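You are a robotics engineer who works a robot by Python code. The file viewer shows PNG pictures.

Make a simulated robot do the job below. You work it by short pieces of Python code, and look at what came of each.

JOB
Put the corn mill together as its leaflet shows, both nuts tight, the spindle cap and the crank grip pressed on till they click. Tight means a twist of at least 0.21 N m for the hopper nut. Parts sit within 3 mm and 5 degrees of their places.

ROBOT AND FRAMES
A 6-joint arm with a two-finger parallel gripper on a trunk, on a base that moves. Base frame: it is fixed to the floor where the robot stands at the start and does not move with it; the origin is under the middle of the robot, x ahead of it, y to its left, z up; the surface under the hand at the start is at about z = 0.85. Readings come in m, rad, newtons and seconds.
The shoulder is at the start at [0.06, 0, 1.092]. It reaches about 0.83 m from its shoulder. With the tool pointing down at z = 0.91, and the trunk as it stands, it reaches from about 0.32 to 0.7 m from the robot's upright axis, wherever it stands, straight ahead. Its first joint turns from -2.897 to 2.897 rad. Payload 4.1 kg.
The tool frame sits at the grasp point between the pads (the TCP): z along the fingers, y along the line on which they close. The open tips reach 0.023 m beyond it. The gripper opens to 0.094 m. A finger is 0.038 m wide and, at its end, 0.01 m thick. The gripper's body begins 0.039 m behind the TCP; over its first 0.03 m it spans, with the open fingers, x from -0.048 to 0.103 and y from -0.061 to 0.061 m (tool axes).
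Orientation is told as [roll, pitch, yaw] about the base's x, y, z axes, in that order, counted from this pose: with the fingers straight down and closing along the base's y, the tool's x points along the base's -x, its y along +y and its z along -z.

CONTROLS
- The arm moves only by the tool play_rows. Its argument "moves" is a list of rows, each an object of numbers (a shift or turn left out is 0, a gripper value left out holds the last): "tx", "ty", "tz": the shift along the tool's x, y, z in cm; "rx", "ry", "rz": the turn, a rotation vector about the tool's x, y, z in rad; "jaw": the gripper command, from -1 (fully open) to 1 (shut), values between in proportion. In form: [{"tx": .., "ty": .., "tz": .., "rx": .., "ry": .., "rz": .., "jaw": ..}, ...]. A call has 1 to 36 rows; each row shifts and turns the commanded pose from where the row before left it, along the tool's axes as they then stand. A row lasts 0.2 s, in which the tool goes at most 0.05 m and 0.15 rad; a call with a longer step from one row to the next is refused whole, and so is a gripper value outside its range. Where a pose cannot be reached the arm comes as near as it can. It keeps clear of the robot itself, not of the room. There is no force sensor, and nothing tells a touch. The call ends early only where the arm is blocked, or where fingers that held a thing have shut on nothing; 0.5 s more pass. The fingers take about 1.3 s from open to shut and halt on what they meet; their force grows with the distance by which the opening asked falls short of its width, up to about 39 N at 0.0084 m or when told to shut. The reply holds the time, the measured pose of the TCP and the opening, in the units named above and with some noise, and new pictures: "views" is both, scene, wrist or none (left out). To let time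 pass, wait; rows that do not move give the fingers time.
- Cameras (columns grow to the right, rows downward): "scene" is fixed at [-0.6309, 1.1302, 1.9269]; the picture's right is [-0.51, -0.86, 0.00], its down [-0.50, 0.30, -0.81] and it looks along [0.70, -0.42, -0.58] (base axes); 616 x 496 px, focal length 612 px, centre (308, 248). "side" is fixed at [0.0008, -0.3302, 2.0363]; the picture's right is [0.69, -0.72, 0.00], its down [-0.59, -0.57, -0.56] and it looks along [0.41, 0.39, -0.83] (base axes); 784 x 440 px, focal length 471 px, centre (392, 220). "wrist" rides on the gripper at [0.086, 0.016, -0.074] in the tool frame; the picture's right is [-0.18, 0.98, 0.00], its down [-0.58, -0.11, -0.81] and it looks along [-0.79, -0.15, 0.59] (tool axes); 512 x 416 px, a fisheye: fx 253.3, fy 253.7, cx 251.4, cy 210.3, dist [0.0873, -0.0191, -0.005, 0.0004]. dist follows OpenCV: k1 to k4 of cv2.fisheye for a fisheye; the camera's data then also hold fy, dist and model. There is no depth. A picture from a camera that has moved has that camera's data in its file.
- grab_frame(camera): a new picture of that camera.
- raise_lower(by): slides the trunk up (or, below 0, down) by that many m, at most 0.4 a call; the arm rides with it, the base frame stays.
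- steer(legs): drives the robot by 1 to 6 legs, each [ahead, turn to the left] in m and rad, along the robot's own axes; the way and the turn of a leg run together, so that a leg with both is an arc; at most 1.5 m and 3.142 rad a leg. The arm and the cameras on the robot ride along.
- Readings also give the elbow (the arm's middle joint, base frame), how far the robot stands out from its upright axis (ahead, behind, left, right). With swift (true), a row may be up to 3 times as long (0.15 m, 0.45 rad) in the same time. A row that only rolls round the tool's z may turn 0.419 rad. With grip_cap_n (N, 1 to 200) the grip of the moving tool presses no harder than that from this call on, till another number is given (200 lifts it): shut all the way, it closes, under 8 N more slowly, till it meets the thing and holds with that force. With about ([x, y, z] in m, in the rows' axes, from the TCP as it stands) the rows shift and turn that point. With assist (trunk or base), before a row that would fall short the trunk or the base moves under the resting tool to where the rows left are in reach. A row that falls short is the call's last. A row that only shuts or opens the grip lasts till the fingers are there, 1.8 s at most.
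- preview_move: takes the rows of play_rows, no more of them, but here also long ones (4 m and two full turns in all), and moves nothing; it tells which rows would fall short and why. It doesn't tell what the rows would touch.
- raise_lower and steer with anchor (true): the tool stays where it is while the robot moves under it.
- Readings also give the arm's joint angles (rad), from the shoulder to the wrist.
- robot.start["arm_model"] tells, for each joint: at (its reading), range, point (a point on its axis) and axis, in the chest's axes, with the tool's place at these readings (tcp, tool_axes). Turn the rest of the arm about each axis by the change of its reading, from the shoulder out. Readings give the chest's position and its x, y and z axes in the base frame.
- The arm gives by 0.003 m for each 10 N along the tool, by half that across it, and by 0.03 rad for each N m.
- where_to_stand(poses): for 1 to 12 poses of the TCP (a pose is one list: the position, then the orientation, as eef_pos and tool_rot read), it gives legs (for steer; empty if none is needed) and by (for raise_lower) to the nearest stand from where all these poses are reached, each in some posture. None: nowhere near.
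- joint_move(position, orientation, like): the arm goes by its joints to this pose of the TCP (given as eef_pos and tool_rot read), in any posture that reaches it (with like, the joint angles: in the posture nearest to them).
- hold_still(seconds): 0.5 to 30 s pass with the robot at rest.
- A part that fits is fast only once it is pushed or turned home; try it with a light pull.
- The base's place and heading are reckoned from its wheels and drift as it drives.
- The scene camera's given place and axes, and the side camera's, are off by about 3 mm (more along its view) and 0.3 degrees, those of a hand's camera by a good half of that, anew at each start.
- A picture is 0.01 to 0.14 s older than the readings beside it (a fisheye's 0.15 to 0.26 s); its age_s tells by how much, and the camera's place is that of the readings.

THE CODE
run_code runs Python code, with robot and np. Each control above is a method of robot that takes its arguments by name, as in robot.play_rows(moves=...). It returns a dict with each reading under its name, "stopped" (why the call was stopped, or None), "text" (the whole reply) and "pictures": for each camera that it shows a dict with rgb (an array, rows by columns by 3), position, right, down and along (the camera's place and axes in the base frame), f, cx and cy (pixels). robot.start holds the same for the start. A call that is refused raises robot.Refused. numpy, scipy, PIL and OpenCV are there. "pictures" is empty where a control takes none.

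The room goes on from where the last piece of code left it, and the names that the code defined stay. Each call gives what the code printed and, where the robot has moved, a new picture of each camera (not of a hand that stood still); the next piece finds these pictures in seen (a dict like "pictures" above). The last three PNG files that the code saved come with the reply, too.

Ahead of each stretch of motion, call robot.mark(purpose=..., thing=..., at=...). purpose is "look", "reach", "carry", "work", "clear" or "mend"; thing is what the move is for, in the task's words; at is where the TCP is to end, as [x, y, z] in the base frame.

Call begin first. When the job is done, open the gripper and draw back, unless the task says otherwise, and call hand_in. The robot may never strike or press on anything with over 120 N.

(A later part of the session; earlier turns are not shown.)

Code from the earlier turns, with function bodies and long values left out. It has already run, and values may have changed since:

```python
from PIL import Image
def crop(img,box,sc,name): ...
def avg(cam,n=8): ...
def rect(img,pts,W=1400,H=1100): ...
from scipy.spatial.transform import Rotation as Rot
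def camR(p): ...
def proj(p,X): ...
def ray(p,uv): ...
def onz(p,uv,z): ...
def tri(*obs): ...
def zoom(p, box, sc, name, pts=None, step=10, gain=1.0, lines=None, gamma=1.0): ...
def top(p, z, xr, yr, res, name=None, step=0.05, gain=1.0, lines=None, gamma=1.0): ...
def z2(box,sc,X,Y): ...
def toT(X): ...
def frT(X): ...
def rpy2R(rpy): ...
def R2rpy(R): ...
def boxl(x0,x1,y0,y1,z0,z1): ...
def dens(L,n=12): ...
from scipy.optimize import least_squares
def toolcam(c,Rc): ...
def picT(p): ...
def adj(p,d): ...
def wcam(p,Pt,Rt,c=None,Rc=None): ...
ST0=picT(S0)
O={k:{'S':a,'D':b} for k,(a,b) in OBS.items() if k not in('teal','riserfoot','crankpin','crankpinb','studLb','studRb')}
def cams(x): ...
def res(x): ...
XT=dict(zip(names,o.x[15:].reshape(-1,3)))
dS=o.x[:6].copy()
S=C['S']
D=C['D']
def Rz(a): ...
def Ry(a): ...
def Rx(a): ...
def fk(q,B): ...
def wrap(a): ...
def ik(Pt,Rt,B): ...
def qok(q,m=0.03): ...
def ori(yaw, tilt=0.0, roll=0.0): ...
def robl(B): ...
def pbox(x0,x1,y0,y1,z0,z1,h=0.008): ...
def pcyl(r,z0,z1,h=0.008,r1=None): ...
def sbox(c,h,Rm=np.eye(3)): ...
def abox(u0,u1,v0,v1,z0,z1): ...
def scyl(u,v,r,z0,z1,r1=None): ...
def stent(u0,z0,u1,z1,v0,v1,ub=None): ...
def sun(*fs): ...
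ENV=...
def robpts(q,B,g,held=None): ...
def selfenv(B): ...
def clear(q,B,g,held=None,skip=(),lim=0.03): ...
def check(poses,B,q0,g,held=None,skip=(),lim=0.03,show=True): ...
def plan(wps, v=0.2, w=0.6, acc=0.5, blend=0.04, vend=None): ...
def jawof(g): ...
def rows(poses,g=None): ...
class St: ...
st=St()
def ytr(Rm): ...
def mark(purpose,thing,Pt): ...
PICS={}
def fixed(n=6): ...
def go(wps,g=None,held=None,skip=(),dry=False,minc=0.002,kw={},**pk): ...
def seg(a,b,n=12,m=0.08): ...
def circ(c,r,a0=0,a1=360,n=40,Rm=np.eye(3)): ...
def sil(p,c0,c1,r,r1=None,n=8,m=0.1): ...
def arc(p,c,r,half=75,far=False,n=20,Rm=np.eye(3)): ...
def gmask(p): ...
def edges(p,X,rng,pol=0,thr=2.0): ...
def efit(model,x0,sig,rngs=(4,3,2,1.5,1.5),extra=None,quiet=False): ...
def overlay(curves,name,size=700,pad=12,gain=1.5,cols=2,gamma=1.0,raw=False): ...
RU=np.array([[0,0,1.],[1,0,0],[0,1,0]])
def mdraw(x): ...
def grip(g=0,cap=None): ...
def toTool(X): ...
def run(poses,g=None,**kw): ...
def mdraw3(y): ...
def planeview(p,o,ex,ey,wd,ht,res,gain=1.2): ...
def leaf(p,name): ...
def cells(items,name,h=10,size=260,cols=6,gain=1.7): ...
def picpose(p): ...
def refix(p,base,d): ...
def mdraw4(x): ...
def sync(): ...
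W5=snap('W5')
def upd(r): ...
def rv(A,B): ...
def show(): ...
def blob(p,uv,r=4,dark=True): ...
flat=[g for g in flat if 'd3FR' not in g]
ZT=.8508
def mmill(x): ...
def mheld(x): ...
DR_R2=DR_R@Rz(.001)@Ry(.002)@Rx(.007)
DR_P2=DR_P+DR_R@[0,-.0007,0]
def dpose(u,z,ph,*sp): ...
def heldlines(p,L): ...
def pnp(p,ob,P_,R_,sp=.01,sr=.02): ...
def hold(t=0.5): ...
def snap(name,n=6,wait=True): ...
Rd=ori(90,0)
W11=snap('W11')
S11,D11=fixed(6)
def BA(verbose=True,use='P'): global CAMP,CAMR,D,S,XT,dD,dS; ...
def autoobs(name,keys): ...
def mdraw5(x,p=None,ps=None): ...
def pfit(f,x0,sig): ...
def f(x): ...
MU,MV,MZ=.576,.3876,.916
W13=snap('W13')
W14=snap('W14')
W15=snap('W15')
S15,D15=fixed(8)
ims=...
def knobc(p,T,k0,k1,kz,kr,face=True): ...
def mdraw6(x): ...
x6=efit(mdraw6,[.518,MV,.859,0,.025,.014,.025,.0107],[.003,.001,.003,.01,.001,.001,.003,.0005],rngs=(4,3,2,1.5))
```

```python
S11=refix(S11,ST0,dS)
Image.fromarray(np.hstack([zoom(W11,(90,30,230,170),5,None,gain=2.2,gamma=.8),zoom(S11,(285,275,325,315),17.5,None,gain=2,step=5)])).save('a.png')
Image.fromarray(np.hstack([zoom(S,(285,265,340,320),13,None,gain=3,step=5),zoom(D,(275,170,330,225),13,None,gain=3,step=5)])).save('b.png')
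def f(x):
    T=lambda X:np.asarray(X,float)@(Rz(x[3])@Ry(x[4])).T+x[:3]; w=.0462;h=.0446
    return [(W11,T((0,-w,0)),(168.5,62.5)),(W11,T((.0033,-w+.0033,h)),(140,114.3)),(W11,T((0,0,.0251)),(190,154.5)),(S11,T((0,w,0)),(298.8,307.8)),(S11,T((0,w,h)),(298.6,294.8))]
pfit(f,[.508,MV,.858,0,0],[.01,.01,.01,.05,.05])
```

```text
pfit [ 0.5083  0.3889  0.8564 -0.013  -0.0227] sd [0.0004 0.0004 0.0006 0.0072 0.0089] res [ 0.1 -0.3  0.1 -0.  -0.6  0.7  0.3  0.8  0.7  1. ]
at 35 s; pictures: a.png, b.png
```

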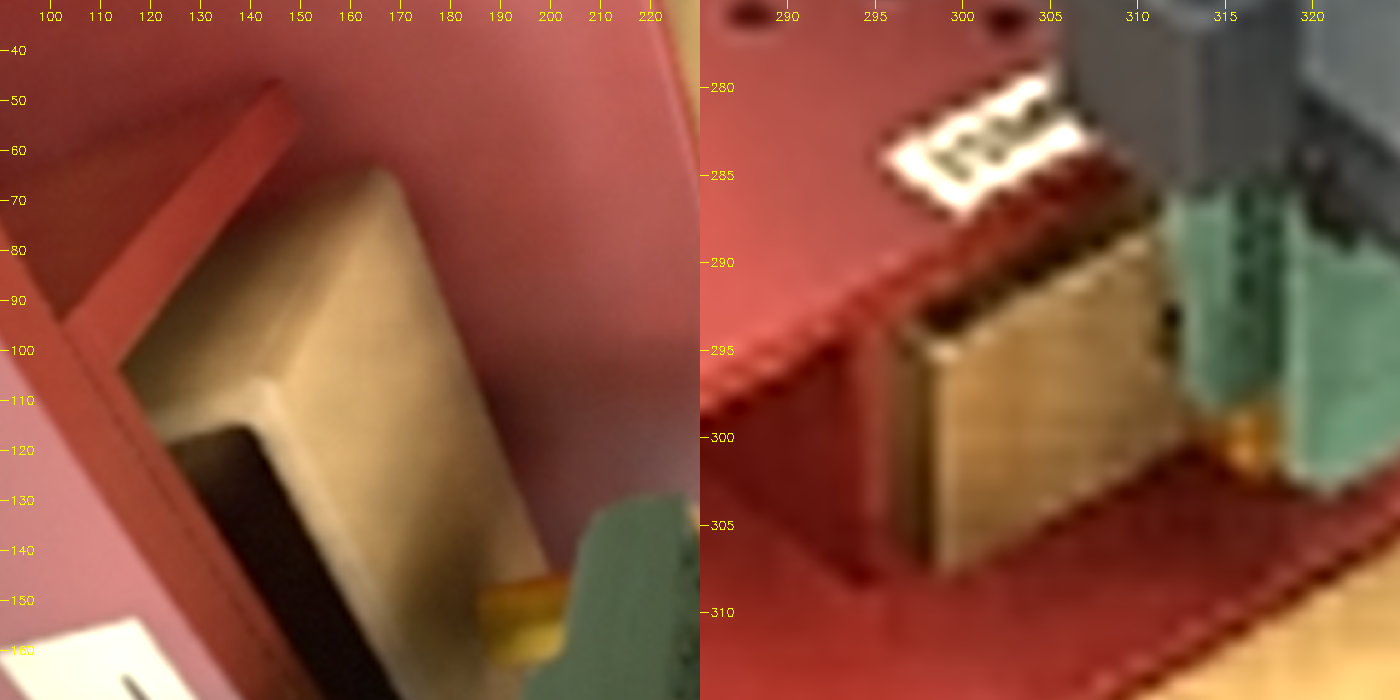

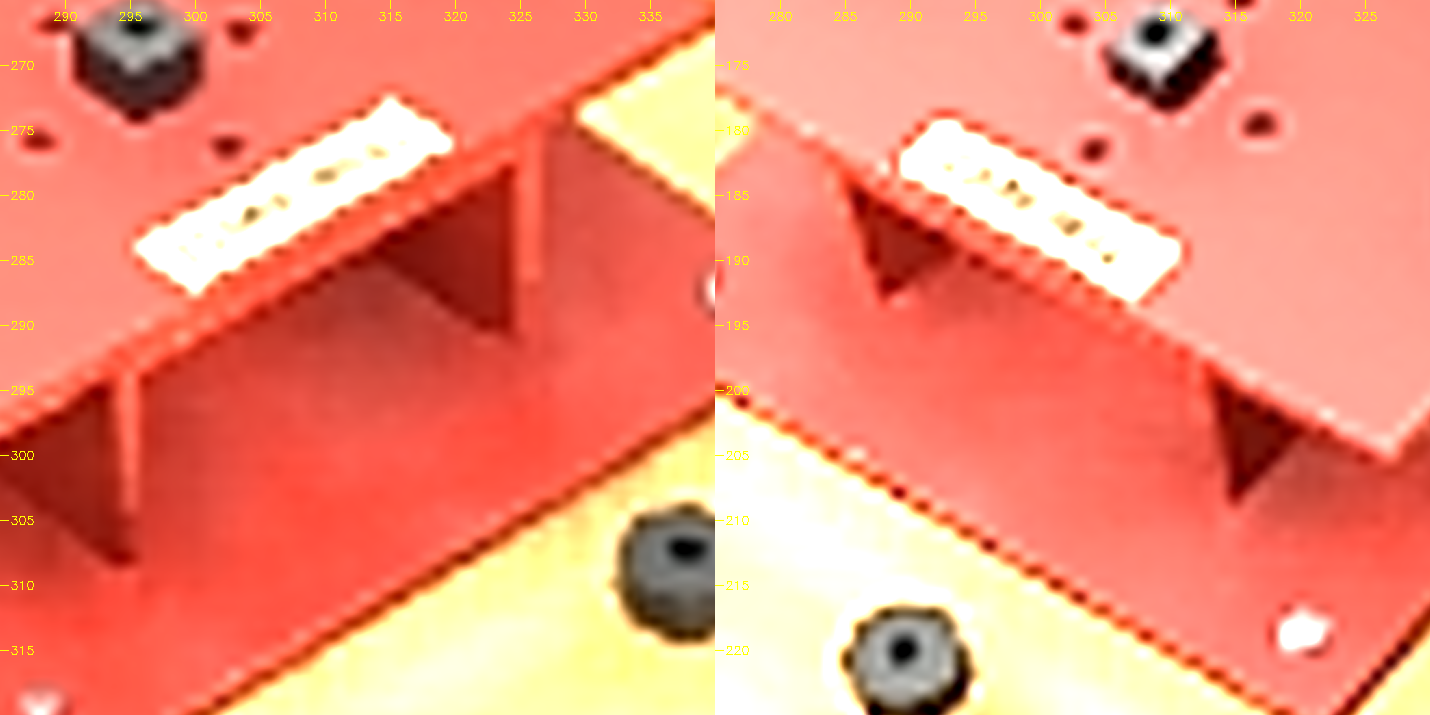

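```python
ENV['drawer']=sun(abox(.518,.62,MV-.046,MV+.046,.855,.903),abox(.493,.505,MV-.011,MV+.011,.872,.894))
def roll_(B,legs,n=25):
    out=[np.array(B,float)]
    for a,t in legs:
        for i in range(n):
            b=out[-1].copy(); h=b[2]+t/n/2; b[0]+=a/n*np.cos(h); b[1]+=a/n*np.sin(h); b[2]+=t/n; out.append(b)
    return out
BASEP=np.vstack([pbox(-.26,.265,-.23,.23,.1,.1,.01),pbox(-.11,.11,-.27,.27,.1,.1,.01)]); COLP=pbox(-.23,-.11,-.13,.13,.83,.83,.01); PLP=pbox(-.125,.178,-.102,.203,.84,.84,.01)
def basecheck(Bs):
    m=[[ENV[e](X@Rz(b[2]).T+[b[0],b[1],0]).min() for X,e in((BASEP,'leg'),(COLP,'table'),(PLP,'table'))] for b in Bs]
    print('end',Bs[-1],np.degrees(Bs[-1][2]),'min leg/col/plat',np.min(m,0),np.argmin(m,0))
def anchorcheck(Bs,Pt,Rt,q,g=.05,held=None):
    w={};Q=[]
    for b in Bs[::3]+[Bs[-1]]:
        ok,q,ww=check([(np.array(Pt),Rt)],b,q,g,held,show=False); Q.append(q)
        for k,d in ww.items(): w[k]=min(w.get(k,1),d[0])
    print('qmin',np.min(Q,0).round(2),'qmax',np.max(Q,0).round(2),w); return q
legs=[[-.03,np.radians(55)],[0.03,np.radians(28)],[.54,0]]
Bs=roll_(st.B,legs); basecheck(Bs); qh=anchorcheck(Bs,[.41,.42,1.07],ori(30,0),st.q)
BH=Bs[-1]
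for nm,Pt,Rt in [('lower',[.6415,.855,.877],ori(11,0)),('mill',[MU,MV,.943],ori(0,0)),('hop',[.451,.817,.958],ori(-39,0)),('hop2',[MU,MV,1.12],ori(90,0)),('crank',[.78,.755,.875],ori(8,0)),('crank10',[.78,.755,.877],ori(8,8)),('nut2',[.371,.488,.877],ori(0,0)),('cap',[.367,.19,.88],ori(0,0))]:
    print(nm); 
    try: check([(np.array(Pt),Rt)],BH,qh,.06,skip=('table',))
    except Exception as e: print(e)
```

```text
end [0.1534 0.5317 1.2593 1.0926] 72.14999999999993 min leg/col/plat [0.0317 0.0666 0.005 ] [28 75 75]
qmin [-1.08 -0.18  0.    1.2   0.    0.97 -1.14] qmax [1.88 0.68 0.   2.35 0.   1.27 0.36] {}
lower
n 1 qend [0.74 0.91 0.   1.41 0.   0.82 0.32] max dq 1.46 min|q6| 0.82 min q4 1.41
[(('fing', 'lower'), (-0.0004, 0)), (('cam', 'hopper'), (0.0285, 0))]
mill
n 1 qend [ 1.72  0.55  0.    1.84  0.    0.76 -0.46] max dq 0.69 min|q6| 0.76 min q4 1.84
[(('fing', 'mill'), (0.0035, 0)), (('fing', 'drawer'), (0.017, 0)), (('fing', 'boss'), (0.0199, 0))]
hop
n 1 qend [0.57 0.3  0.   2.19 0.   0.65 1.37] max dq 2.51 min|q6| 0.65 min q4 2.19
[(('fing', 'hopper'), (-0.011, 0))]
hop2
n 1 qend [ 1.72  0.29  0.    1.64  0.    1.21 -2.03] max dq 0.89 min|q6| 1.21 min q4 1.64
[]
crank
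n 1 qend [0.99 1.25 0.   0.73 0.   1.15 0.13] max dq 1.57 min|q6| 1.15 min q4 0.73
[(('wrist', 'lunchleaf'), (0.0003, 0)), (('body', 'lunchleaf'), (0.0159, 0)), (('fing', 'lunchleaf'), (0.0223, 0)), (('flan', 'lunchleaf'), (0.027, 0))]
crank10
n 1 qend [ 0.99  1.13  0.    0.98 -0.02  0.9   0.15] max dq 1.33 min|q6| 0.9 min q4 0.98
[(('body', 'lunchleaf'), (0.0167, 0)), (('wrist', 'lunchleaf'), (0.0185, 0)), (('fing', 'lunchleaf'), (0.0223, 0)), (('flan', 'lunchleaf'), (0.0287, 0))]
nut2
limit at 0 [ 1.7277  0.3062  0.      2.6594  0.      0.176  -0.4685]
n 1 qend [ 1.73  0.31  0.    2.66  0.    0.18 -0.47] max dq 0.8 min|q6| 0.18 min q4 2.66
[(('fing', 'tray'), (-0.0025, 0)), (('cam', 'plat'), (0.0072, 0)), (('fing', 'nut2'), (0.014, 0)), (('body', 'tray'), (0.016, 0))]
cap
n 1 qend [ 2.37  0.67  0.    1.86  0.    0.6  -1.12] max dq 0.81 min|q6| 0.6 min q4 1.86
[(('elb', 'column'), (-0.0287, 0)), (('upa', 'column'), (-0.0153, 0)), (('fore', 'column'), (0.0123, 0)), (('fing', 'cap'), (0.015, 0))]
at 35 s; pictures: none, as the robot has not moved
```

```python
mark('reach','lower burr',[.6415,.855,.877])
go([([.41,.42,1.07],ori(30,0))],g=.085)
legs=[[-.03,np.radians(55)],[0.03,np.radians(28.5)],[.49,0]]
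Bs=roll_(st.B,legs); basecheck(Bs)
def drive(legs,anchor=False):
    r=robot.steer(legs=[[float(a),float(b)] for a,b in legs],anchor=anchor); upd(r); print(r['text']); st.stand+=1
    if not anchor or r['stopped']: sync()
    show(); return r
r=drive(legs,True)
```

```text
n 11 qend [-1.08  0.68  0.    1.2   0.    1.27  0.36] max dq 0.13 min|q6| 0.97 min q4 1.2
[]
t 37.4 stopped None P [0.409  0.4213 1.07  ] ytr [30.09  0.26 -0.12] g 0.0846 q [-1.08   0.684  0.     1.185 -0.005  1.271  0.367] B [-0.0003  0.0008 -0.1894  1.0926]
  pic-cmd mm [-1.   1.3  0. ] mrad [ 0.4 -4.9  1.6]  pic-read mm [-1.2 -1.7  0.5] [-0.4  0.4  0.6]
end [0.1338 0.4855 1.268  1.0926] 72.65000000000008 min leg/col/plat [0.0319 0.085  0.0258] [28 75 75]
time_s: 59.6
eef_pos: [0.3282, 0.5086, 1.0691]
tool_rot: [0.002, -0.005, 0.716]
grip_width: 0.0846
joint angles: [1.686, -0.202, 0.0, 2.37, 0.003, 0.974, -0.974]
elbow: [0.0403, 0.5874, 1.4043]
trunk travel left (down, up): [-0.522, 0.068]
robot x, y, heading: [0.0576, 0.5163, 1.433]
stands out: [0.259, 0.262, 0.291, 0.326]
chest position: [0.0569, 0.5178, 1.0916]
chest axes: [[0.1412, 0.99, 0.0005], [-0.99, 0.1412, 0.0], [-0.0001, -0.0005, 1.0]]
t 59.6 stopped None P [0.4173 0.4377 1.0683] ytr [30.18  0.21  0.22] g 0.0846 q [ 1.686 -0.202  0.     2.37   0.003  0.974 -0.974] B [0.1534 0.4978 1.2446 1.0916]
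  pic-cmd mm [ 7.3 17.7 -1.7] mrad [ 5.2 -1.3  3.1]  pic-read mm [-0.8  0.  -0.8] [0.9 2.  0.1]
at 60 s; pictures: scene, wrist, side
```

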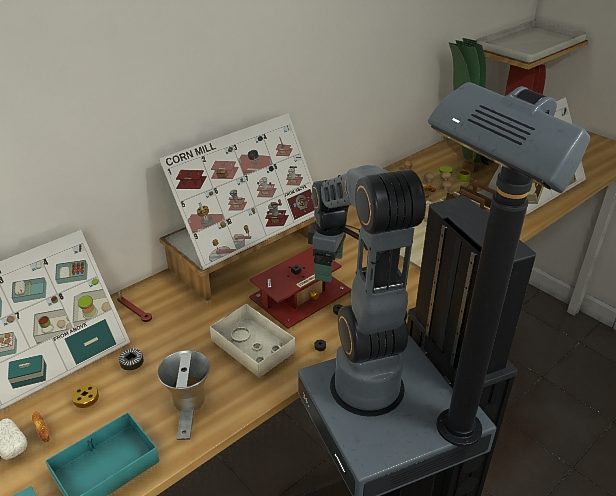

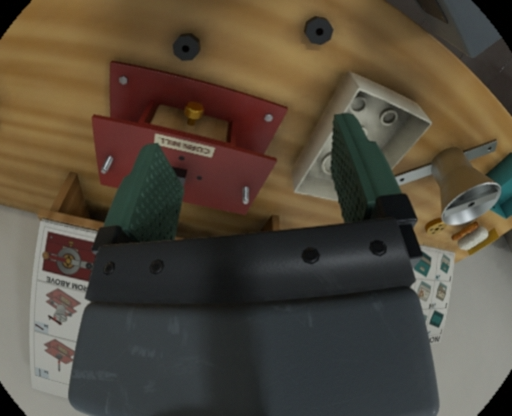

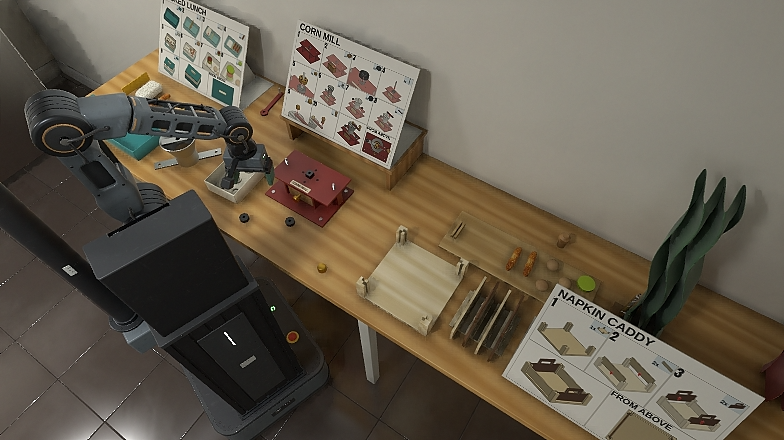

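```python
W16=snap('W16',wait=False); S16,D16=fixed(6)
ob={'nut1':blob(W16,(186,48),4),'nut2':blob(W16,(320,32),4),'sFR':blob(W16,(123,80),6,False),'sFL':blob(W16,(269,118),6,False),'hL':blob(W16,(200,178),4,'gb'),'hF':blob(W16,(182,158),4,'gb')}
def reloc(p,ob,apply=True):
    ks=list(ob); X=np.array([XT[k] for k in ks]); uv=np.array([ob[k] for k in ks]); b=p['B'][:3]*[1,1,0]
    def pose(d): return Rz(d[2])@(p['P']-b)+b+[d[0],d[1],d[3]],Rot.from_rotvec([d[4],d[5],d[2]]).as_matrix()@p['R']
    f=lambda d:np.r_[(proj(wcam(p,*pose(d)),X)-uv).ravel()/.3,d/[.03,.03,.05,.0005,.0015,.0015]]
    o=least_squares(f,np.zeros(6),x_scale=.001,loss='soft_l1'); d=o.x; print('reloc',d,'res',np.round(o.fun[:-6]*.3,1))
    if apply: shift(d[:3],b,[p])
def shift(d,b,pics=()):
    T=lambda X:Rz(d[2])@(X-b)+b+[d[0],d[1],0]
    st.off=T(st.off); st.yaw+=d[2]; st.P=T(st.P);st.cP=T(st.cP);st.rP=T(st.rP); st.R=Rz(d[2])@st.R; st.cR=Rz(d[2])@st.cR; st.rR=Rz(d[2])@st.rR; st.B[:2]=T(np.r_[st.B[:2],0])[:2]; st.B[2]+=d[2]
    for p in pics:
        p.update(wcam(p,T(p['P']),Rz(d[2])@p['R'])); p.update(rP=T(p['rP']),rR=Rz(d[2])@p['rR']); p['B']=np.r_[T(np.r_[p['B'][:2],0])[:2],p['B'][2]+d[2],p['B'][3]]
    print('B',st.B,'P',st.P)
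cells([(k,W16,uv) for k,uv in ob.items()],'b.png')
reloc(W16,ob); sync()
for k,uv in ob.items(): O[k]['W16']=uv
zoom(W16,(0,0,512,416),3,'a.png',gain=1.5,step=20,pts=proj(W16,[XT[k] for k in XT]))
zoom(D16,(20,150,420,440),3,'c.png',gain=2.2,step=20,lines=[proj(D16,l) for l in robl(st.B)])
```

```text
reloc [-0.0064 -0.0129  0.0035  0.0001  0.0001  0.0001] res [-0.4  0.1 -0.   0.1 -0.1 -0.5  0.4  0.1  0.1  0.   0.  -0. ]
B [0.1469 0.485  1.2482 1.0916] P [0.4111 0.4258 1.0683]
at 60 s; pictures: b.png, a.png, c.png
```

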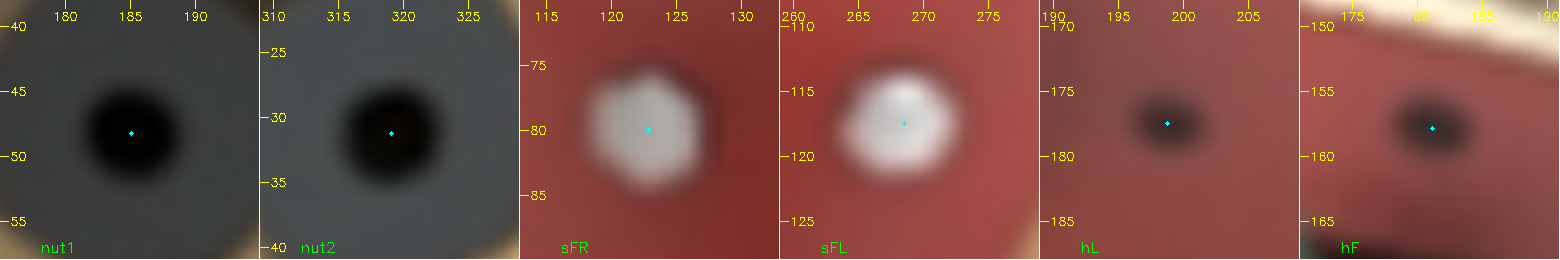

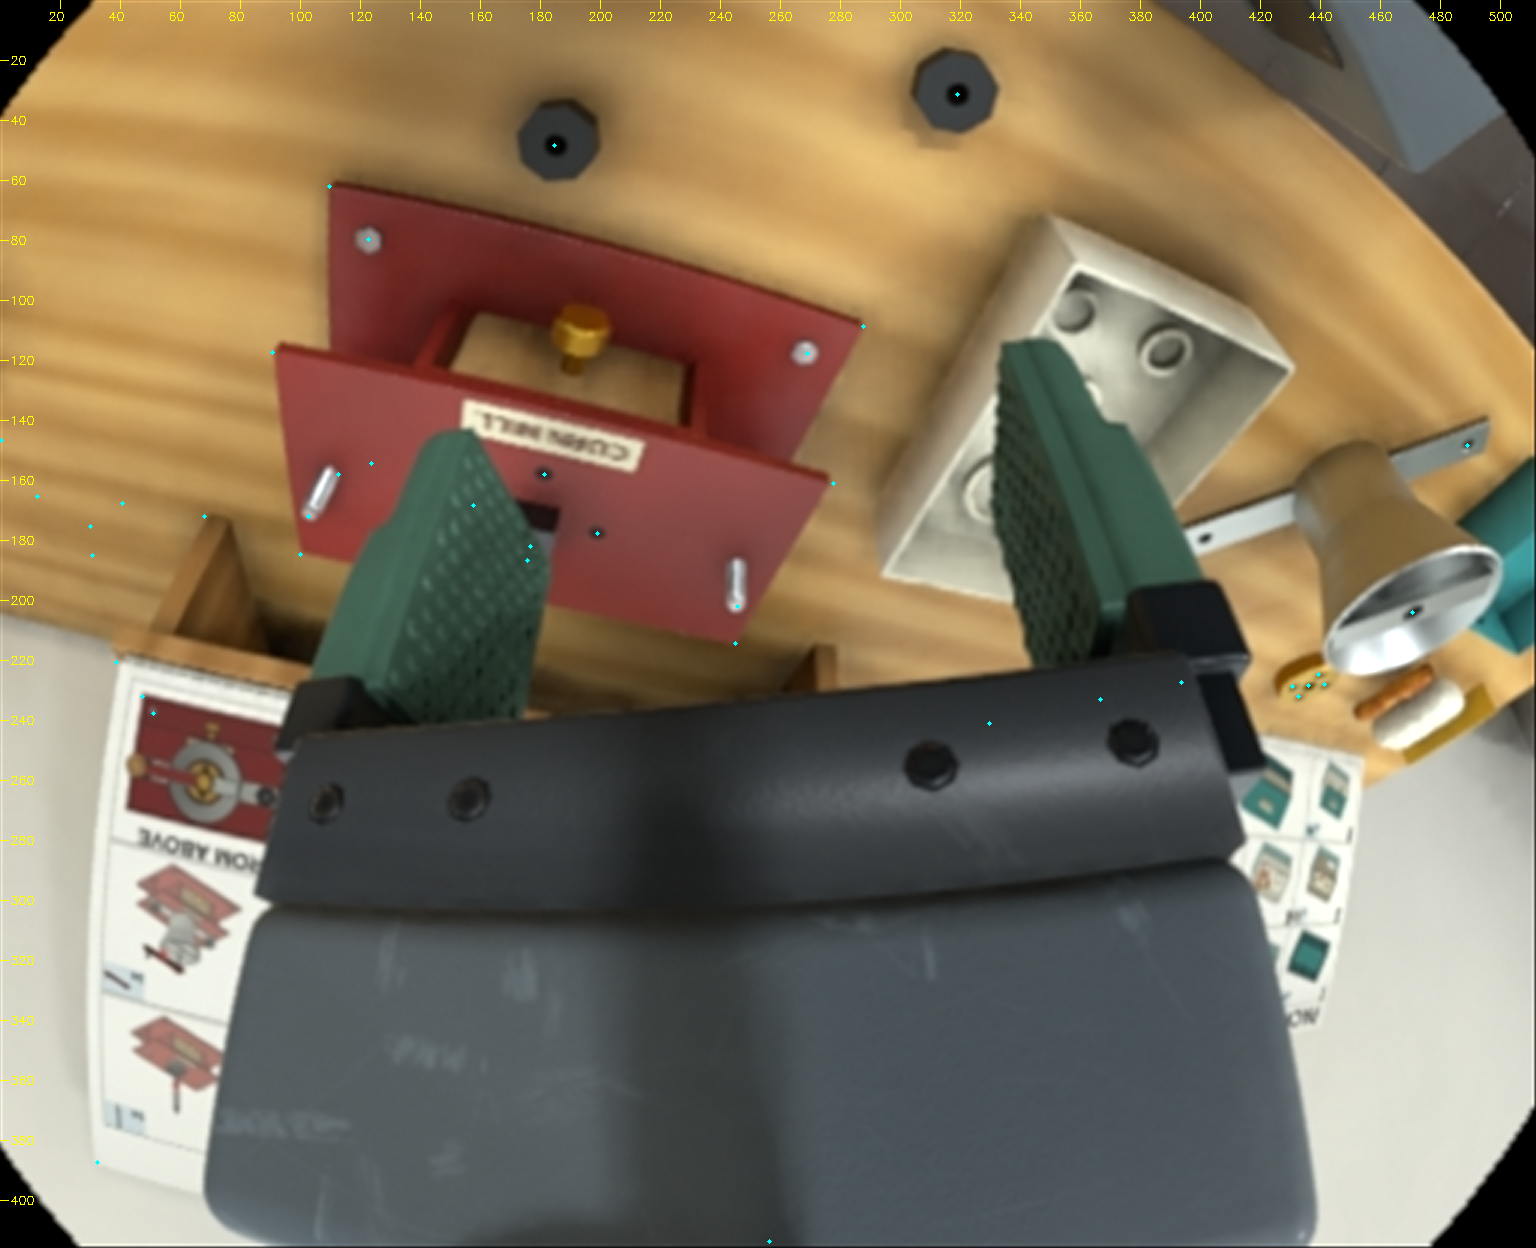

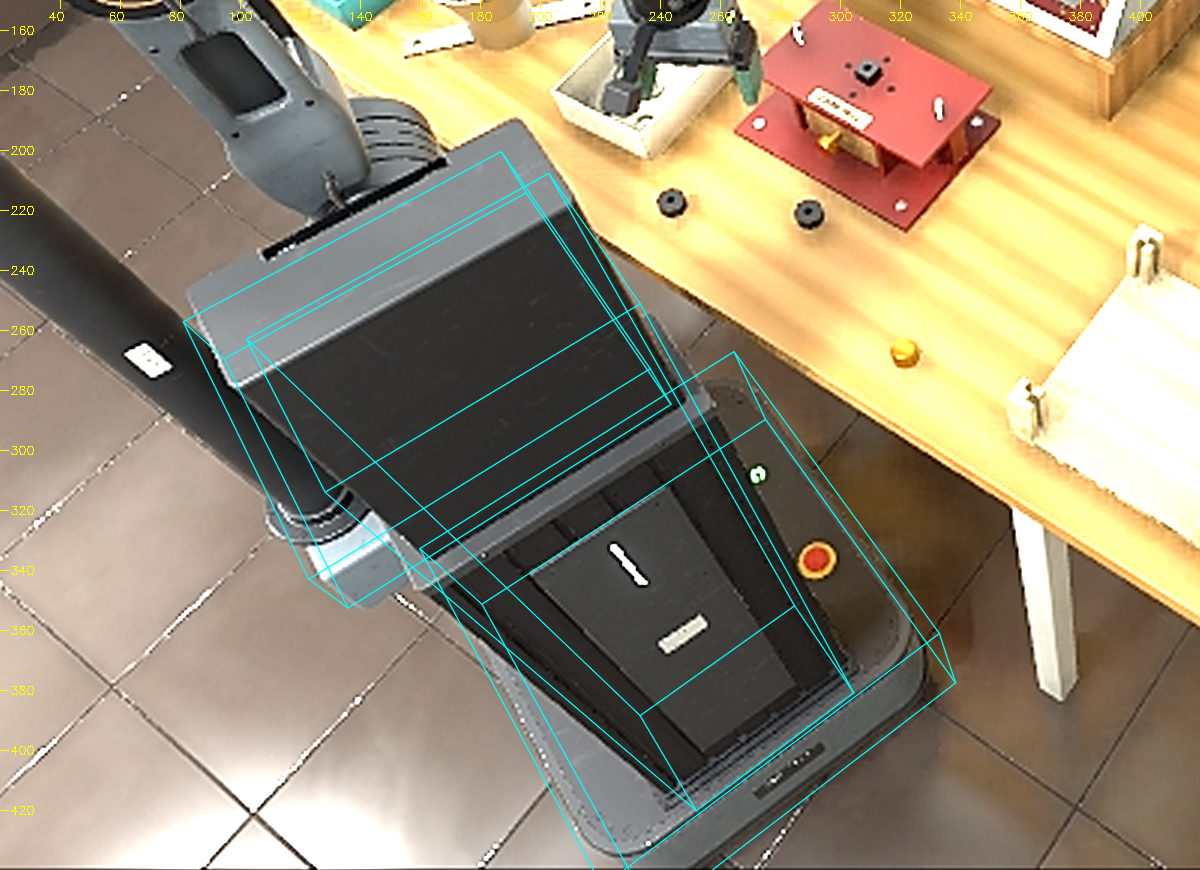

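```python
ENV['hopper']=sun(scyl(.451,.817,.034,ZT,.9),scyl(.451,.817,.034,.893,.947,.056)); ENV['lower']=scyl(.6415,.855,.028,ZT,.867); ENV['upper']=scyl(.6087,.987,.028,ZT,.865)
go([([.60,.80,1.03],ori(14,0)),([.635,.855,.945],ori(11,0))],g=.085,blend=.08)
W17=snap('W17'); show()
zoom(W17,(0,0,512,416),3,'a.png',gain=1.5,step=20,pts=proj(W17,[XT[k] for k in XT]))
```

```text
n 17 qend [ 0.66  0.85  0.    1.28 -0.    1.01  0.4 ] max dq 0.16 min|q6| 0.92 min q4 1.28
[]
t 63.3 stopped None P [0.6339 0.8557 0.9478] ytr [10.88 -0.01 -0.19] g 0.0846 q [ 0.653  0.855  0.     1.271 -0.003  1.019  0.403] B [0.147  0.4855 1.2482 1.0916]
  pic-cmd mm [-1.1  0.7  2.8] mrad [-3.3 -0.5 -2.1]  pic-read mm [-0.7 -1.3  1.7] [ 3.3 -3.3  2.8]
t 63.8 stopped None P [0.6349 0.8564 0.9451] ytr [10.76  0.04 -0.16] g 0.0846 q [ 0.654  0.855  0.     1.271 -0.003  1.018  0.401] B [0.1471 0.4854 1.2482 1.0916]
  pic-cmd mm [-0.1  1.4  0.1] mrad [-2.6 -1.3 -4.1]  pic-read mm [-2.6 -1.  -0.5] [ 1.7 -2.5  0.7]
at 64 s; pictures: scene, wrist, side, a.png
```

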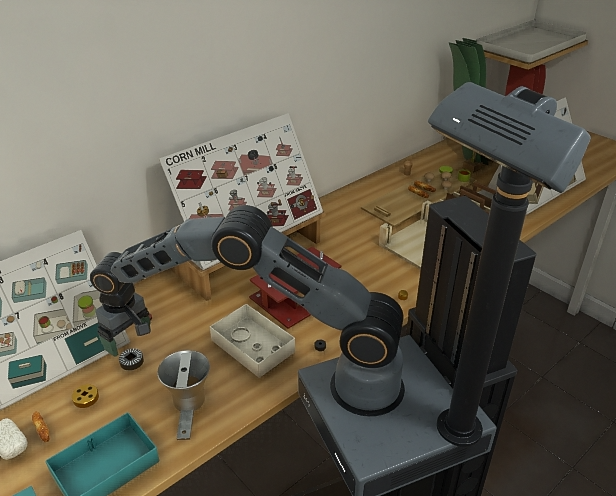

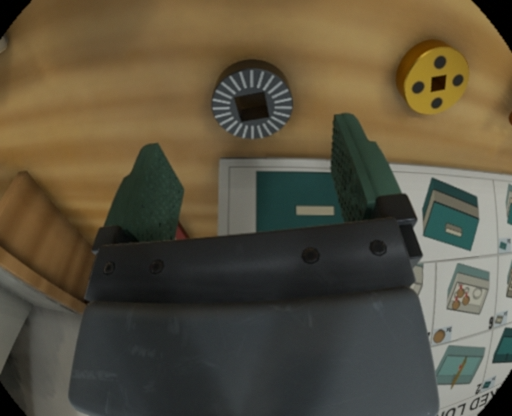

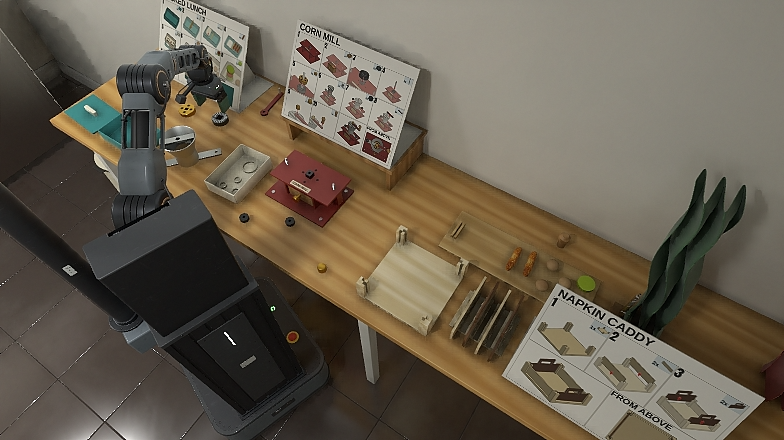

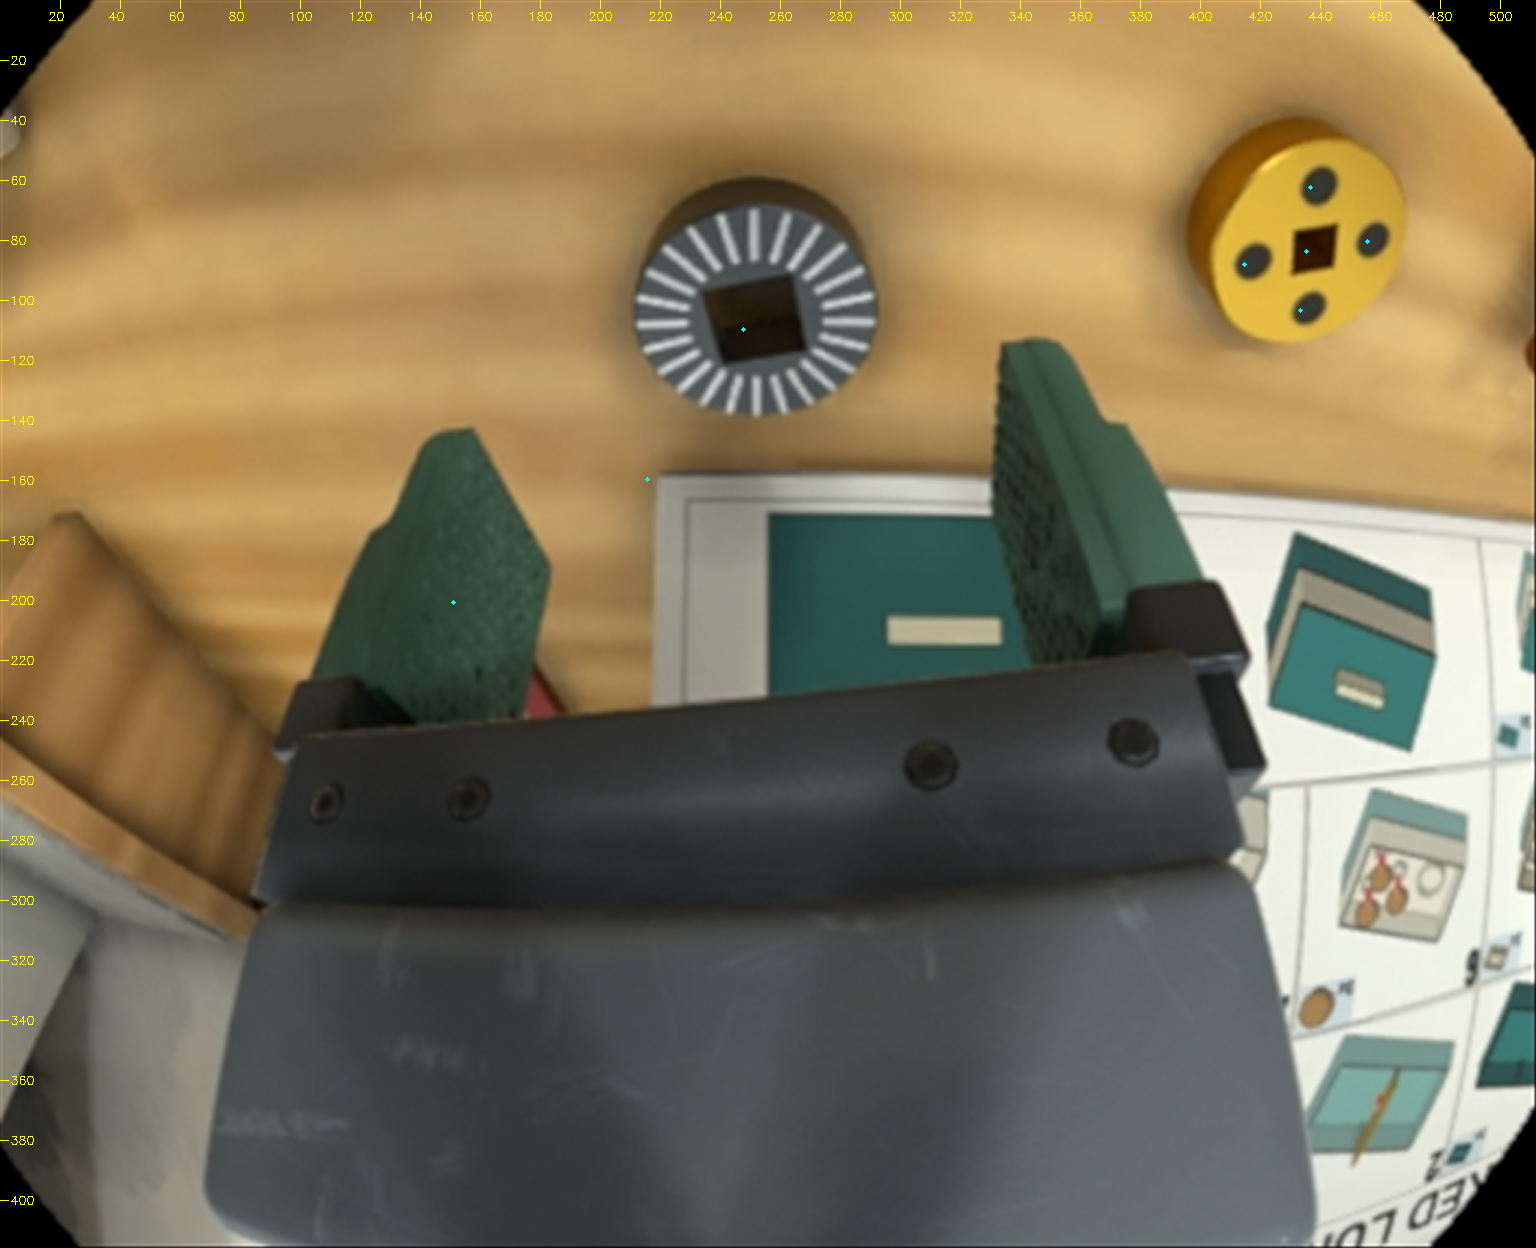

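```python
for k,uv in {'uh1':(436.3,102.5),'uh2':(417.5,87),'uh3':(439.7,62),'uh4':(457.5,80),'upper':(438.3,83)}.items(): O[k]['W17']=blob(W17,uv,9 if k!='upper' else 11)
O['lunchcorner']['W17']=(219.5,158); O['lower']['W17']=(251.8,106.7)
O['hop']['W16']=blob(W16,(471.5,204),4); O['hopfootN']['W16']=blob(W16,(489.3,148),3); O['studL']['W16']=(245.3,201.7); O['studR']['W16']=(103,171.5); O['picS']['W16']=blob(W16,(51.5,237),2,False); O['riserF']['W16']=(68.8,171.7)
flat+=[['uh1','uh2','uh3','uh4','upper'],['studL','studR'],['sFL','sFR','sBR']]
BA(['boss','hF','studL','studR','lower','upper','hop','hopfootN','lunchcorner','riserF'])
def sq(c,h,yaw,n=8,m=.15,Rm=None):
    Rm=Rz(yaw) if Rm is None else Rm
    a=[np.array(c)+Rm@[sx*h,sy*h,0] for sx,sy in((1,1),(-1,1),(-1,-1),(1,-1),(1,1))]; return [seg(a[i],a[i+1],n,m) for i in range(4)]
def mburr(p):
    def m(x):
        u,v,z,h,r,a,yaw=x; c=np.array([u,v,z+h])
        return [(p,arc(p,c,r,85,True,40)),(p,arc(p,np.array([u,v,z]),r,70,False,30)),(p,arc(p,c,r,70,False,30))]+[(p,l) for l in sq(c,a,yaw)]
    return m
c=onz(W17,(251.8,106.7),.866); xl=efit(mburr(W17),[c[0],c[1],.8505,.016,.027,.0105,.19],[.003,.003,.0003,.002,.002,.001,.1])
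c=onz(W17,O['upper']['W17'],.864); xu=efit(mburr(W17),[c[0],c[1],.8505,.014,.027,.006,.375],[.003,.003,.0003,.002,.002,.001,.1])
overlay(mburr(W17)(xl),'a.png',raw=True);overlay(mburr(W17)(xu),'b.png',raw=True,gain=1)
```

```text
cost 96.13717953200839 [-0.0078  0.0021  0.0058 -0.0012 -0.0031  0.0007 -0.0011 -0.003  -0.0001  0.0011 -0.0005  0.0009] 
mount [ 0.0019  0.0049  0.0018  0.0854  0.017  -0.074   0.0194  0.0227] sd [0.0011 0.0017 0.0013 0.0006 0.0003 0.0007 0.0006 0.0005]
stands [1] [[-0.0006  0.001  -0.0024]]
W0 [ 0.2  0.2  0.1  0.2 -0.6 -0.1] read-pic 
W1 [-1.1 -0.4 -0.8  3.  -0.1 -1.1] read-pic 
W2 [-0.5  0.  -0.5 -0.2  0.1  0.2] read-pic 
W3 [ 2.7  0.2 -2.6 -1.  -5.3 -4.2] read-pic 
W4 [ 1.3 -1.1 -0.4 -1.1  1.7 -3.6] read-pic (array([ 1.5,  0.7, -1.4]), array([-2.9, -0.9,  2.7]))
W7 [ 0.7 -1.3 -0.3 -1.7  1.8  1.2] read-pic (array([1.7, 1.6, 0.2]), array([ 1.6, -2.6,  2. ]))
W8 [-2.3 -1.9  0.4 -1.2  1.3 -2.2] read-pic (array([ 1.3,  0.3, -1.2]), array([-0. , -1.9,  0.9]))
W10 [ 0.2  0.2  0.8 -0.1 -0.1  0.1] read-pic (array([3. , 1.2, 1.3]), array([-1.9, -0.5,  0.6]))
W11 [ 0.  -0.4  0.3 -0.3 -0.5  0.3] read-pic (array([2. , 0.5, 0.5]), array([-2.7, -2.6,  2. ]))
W12 [-0.4  0.4 -0.4  0.2  0.4 -0.1] read-pic (array([ 2.1,  2.4, -0.5]), array([-0.8,  0.4,  0.1]))
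W15 [ 0.2 -0.3 -0.6  0.   0.3  0. ] read-pic (array([ 1.9,  1.9, -0.1]), array([-1.9,  0.2, -0.1]))
W16 [-0.1  0.3  0.3 -0.2 -0.3  0.4] read-pic (array([ 0.8, -0. ,  0.8]), array([-0.9, -2. , -0.1]))
W17 [ 0.1 -0.3  0.1 -0.2 -0.1  0.1] read-pic (array([2.6, 1. , 0.5]), array([-1.7,  2.5, -0.7]))
boss [0.5766 0.3887 0.9306] {'S': [-0.0, 0.0], 'D': [0.1, 0.0], 'W7': [0.0, 0.0], 'W8': [0.1, -0.1], 'W10': [0.0, -0.1], 'W11': [-0.0, 0.1], 'W12': [-0.2, 0.5], 'W15': [0.1, -0.1]}
hF [0.5486 0.3882 0.9156] {'S': [0.2, 0.1], 'D': [0.1, 0.1], 'W7': [-0.0, 0.0], 'W8': [0.0, 0.1], 'W10': [-0.2, 0.1], 'W11': [0.0, 0.0], 'W12': [0.2, -0.1], 'W15': [-0.0, -0.0], 'W16': [0.0, 0.0]}
studL [0.5764 0.4801 0.9391] {'S': [0.2, -0.1], 'D': [0.1, -0.1], 'W16': [0.1, 0.0]}
studR [0.5757 0.2962 0.9393] {'S': [-0.0, 0.0], 'D': [0.1, 0.3], 'W16': [0.0, 0.0]}
lower [0.6407 0.8574 0.8647] {'S': [0.1, 0.5], 'D': [-0.2, 0.0], 'W17': [-0.0, 0.1]}
upper [0.6088 0.9893 0.8631] {'S': [0.1, 0.0], 'D': [0.1, -0.2], 'W17': [0.0, -0.0]}
hop [0.4499 0.818  0.9453] {'S': [0.0, -0.0], 'D': [-0.1, 0.0], 'W16': [-0.1, 0.0]}
hopfootN [0.3784 0.8761 0.8534] {'S': [0.1, 0.1], 'D': [-0.0, -0.2], 'W16': [-0.0, 0.0]}
lunchcorner [0.7011 0.8288 0.8506] {'S': [-0.3, 0.1], 'D': [-0.2, 0.2], 'W17': [-0.1, 0.1]}
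riserF [0.7061 0.1794 0.8493] {'W0': [-0.9, -0.1], 'W1': [0.2, 0.8], 'W2': [-0.0, -0.2], 'W3': [-0.2, 0.2], 'W4': [0.3, 0.1], 'W16': [-0.0, 0.0]}
fit [0.63845, 0.85744, 0.85049, 0.01809, 0.02674, 0.00995, 0.21291] 
  sd [0.00023, 6e-05, 0.0003, 0.00031, 0.00011, 7e-05, 0.01488] n 126 med px 0.23
fit [0.60773, 0.9871, 0.85049, 0.01509, 0.0271, 0.00594, 0.38669] 
  sd [0.00014, 0.00028, 0.0003, 0.00023, 0.00011, 9e-05, 0.03092] n 131 med px 0.24
at 64 s; pictures: a.png, b.png
```

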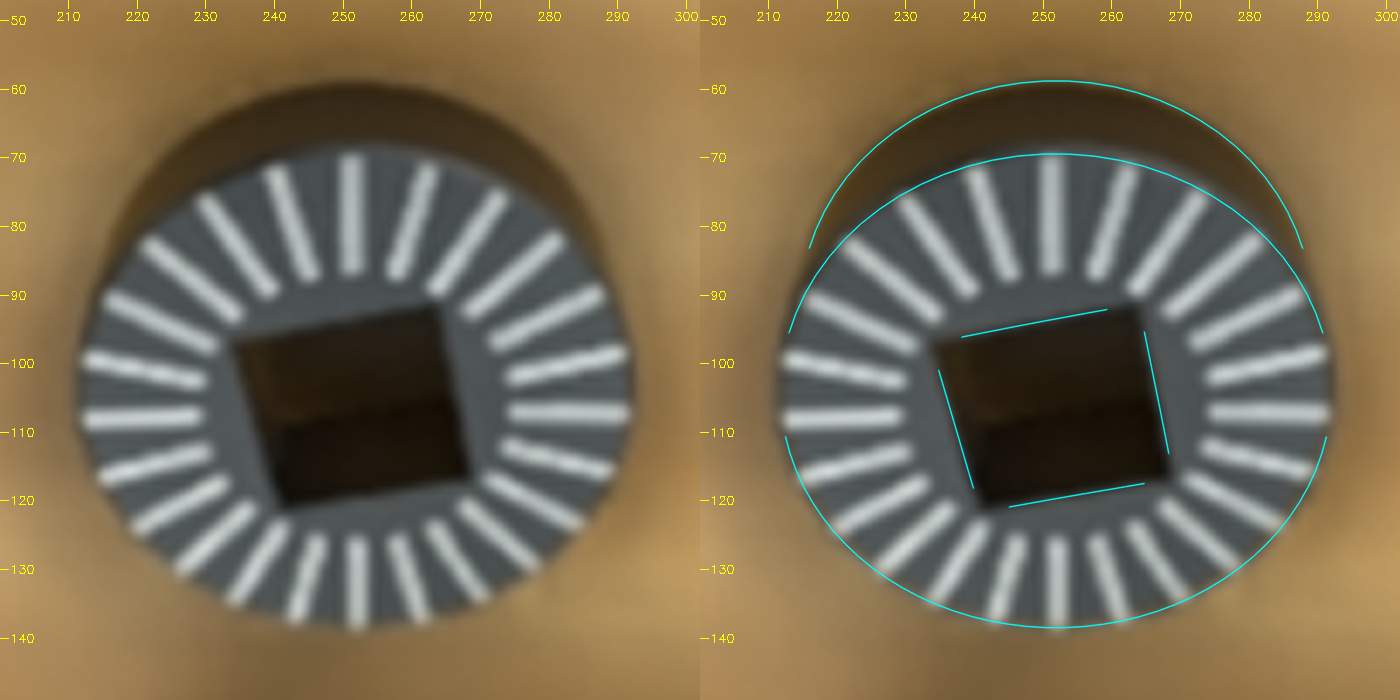

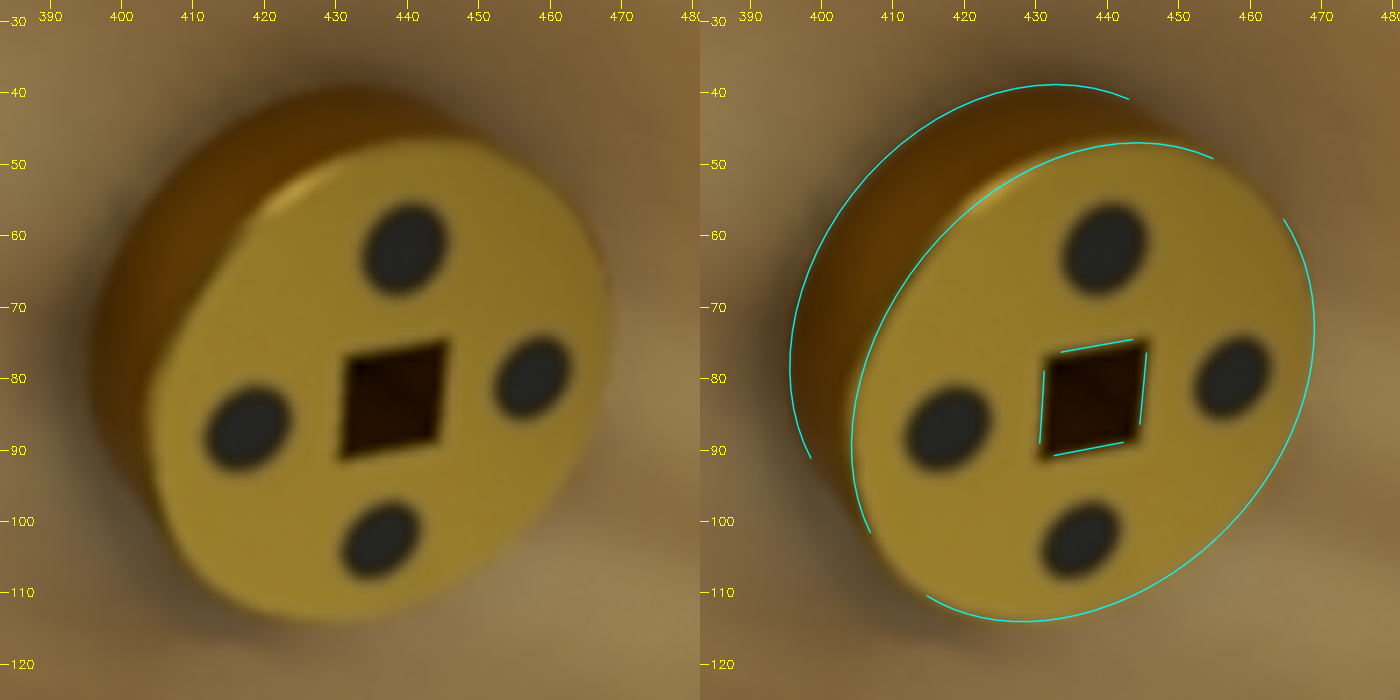

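```python
shift([-.0006,.001,-.0024],st.B[:3]*[1,1,0],[W16,W17]); ZT=.8495; ENV['table']=abox(.31,.91,-1.3,1.37,.82,ZT)
MU,MV,MZ=.5763,.3883,.9157
sync()
go([([.640,.8574,.905],ori(12.2,0)),([.640,.8574,.8765],ori(12.2,0),.05)],g=.072,v=.1)
grip(0)
W18=snap('W18',wait=False)
xl2=efit(mburr(W18),[.640,.8574,.8495,.016,.027,.010,.213],[.003,.003,.001,.001,.0005,.001,.1]); overlay(mburr(W18)(xl2),'a.png',raw=True)
```

```text
B [0.1465 0.4864 1.2458 1.0916] P [0.6352 0.8562 0.9451]
n 7 qend [0.66 0.99 0.   1.24 0.   0.91 0.37] max dq 0.04 min|q6| 0.91 min q4 1.24
[(('fing', 'table'), (0.004, 6)), (('fing', 'lower'), (0.0054, 6)), (('cam', 'hopper'), (0.0285, 5))]
t 65.3 stopped None P [0.6393 0.8568 0.8768] ytr [12.58 -0.05 -0.25] g 0.0716 q [ 0.656  0.991  0.     1.243 -0.005  0.911  0.368] B [0.1465 0.4864 1.2458 1.0916]
  pic-cmd mm [-0.7 -0.6  0.3] mrad [-4.4 -0.   6.6]  pic-read mm [-1.1 -2.2  0.1] [-1.1 -1.3  0.8]
t 66.7 stopped None P [0.6393 0.8568 0.8768] ytr [12.58 -0.05 -0.25] g 0.0548 q [ 0.656  0.991  0.     1.241 -0.005  0.911  0.368] B [0.1465 0.4863 1.2458 1.0916]
  pic-cmd mm [-0.7 -0.6  0.3] mrad [-4.4 -0.1  6.7]  pic-read mm [-1.1 -2.2  0.1] [ 0.9 -1.   0.9]
fit [0.63948, 0.85659, 0.84994, 0.01592, 0.02774, 0.01011, 0.21305] 
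  sd [0.00091, 5e-05, 0.00104, 0.00022, 0.0003, 0.00012, 0.01294] n 104 med px 0.25
at 67 s; pictures: scene, wrist, side, a.png
```

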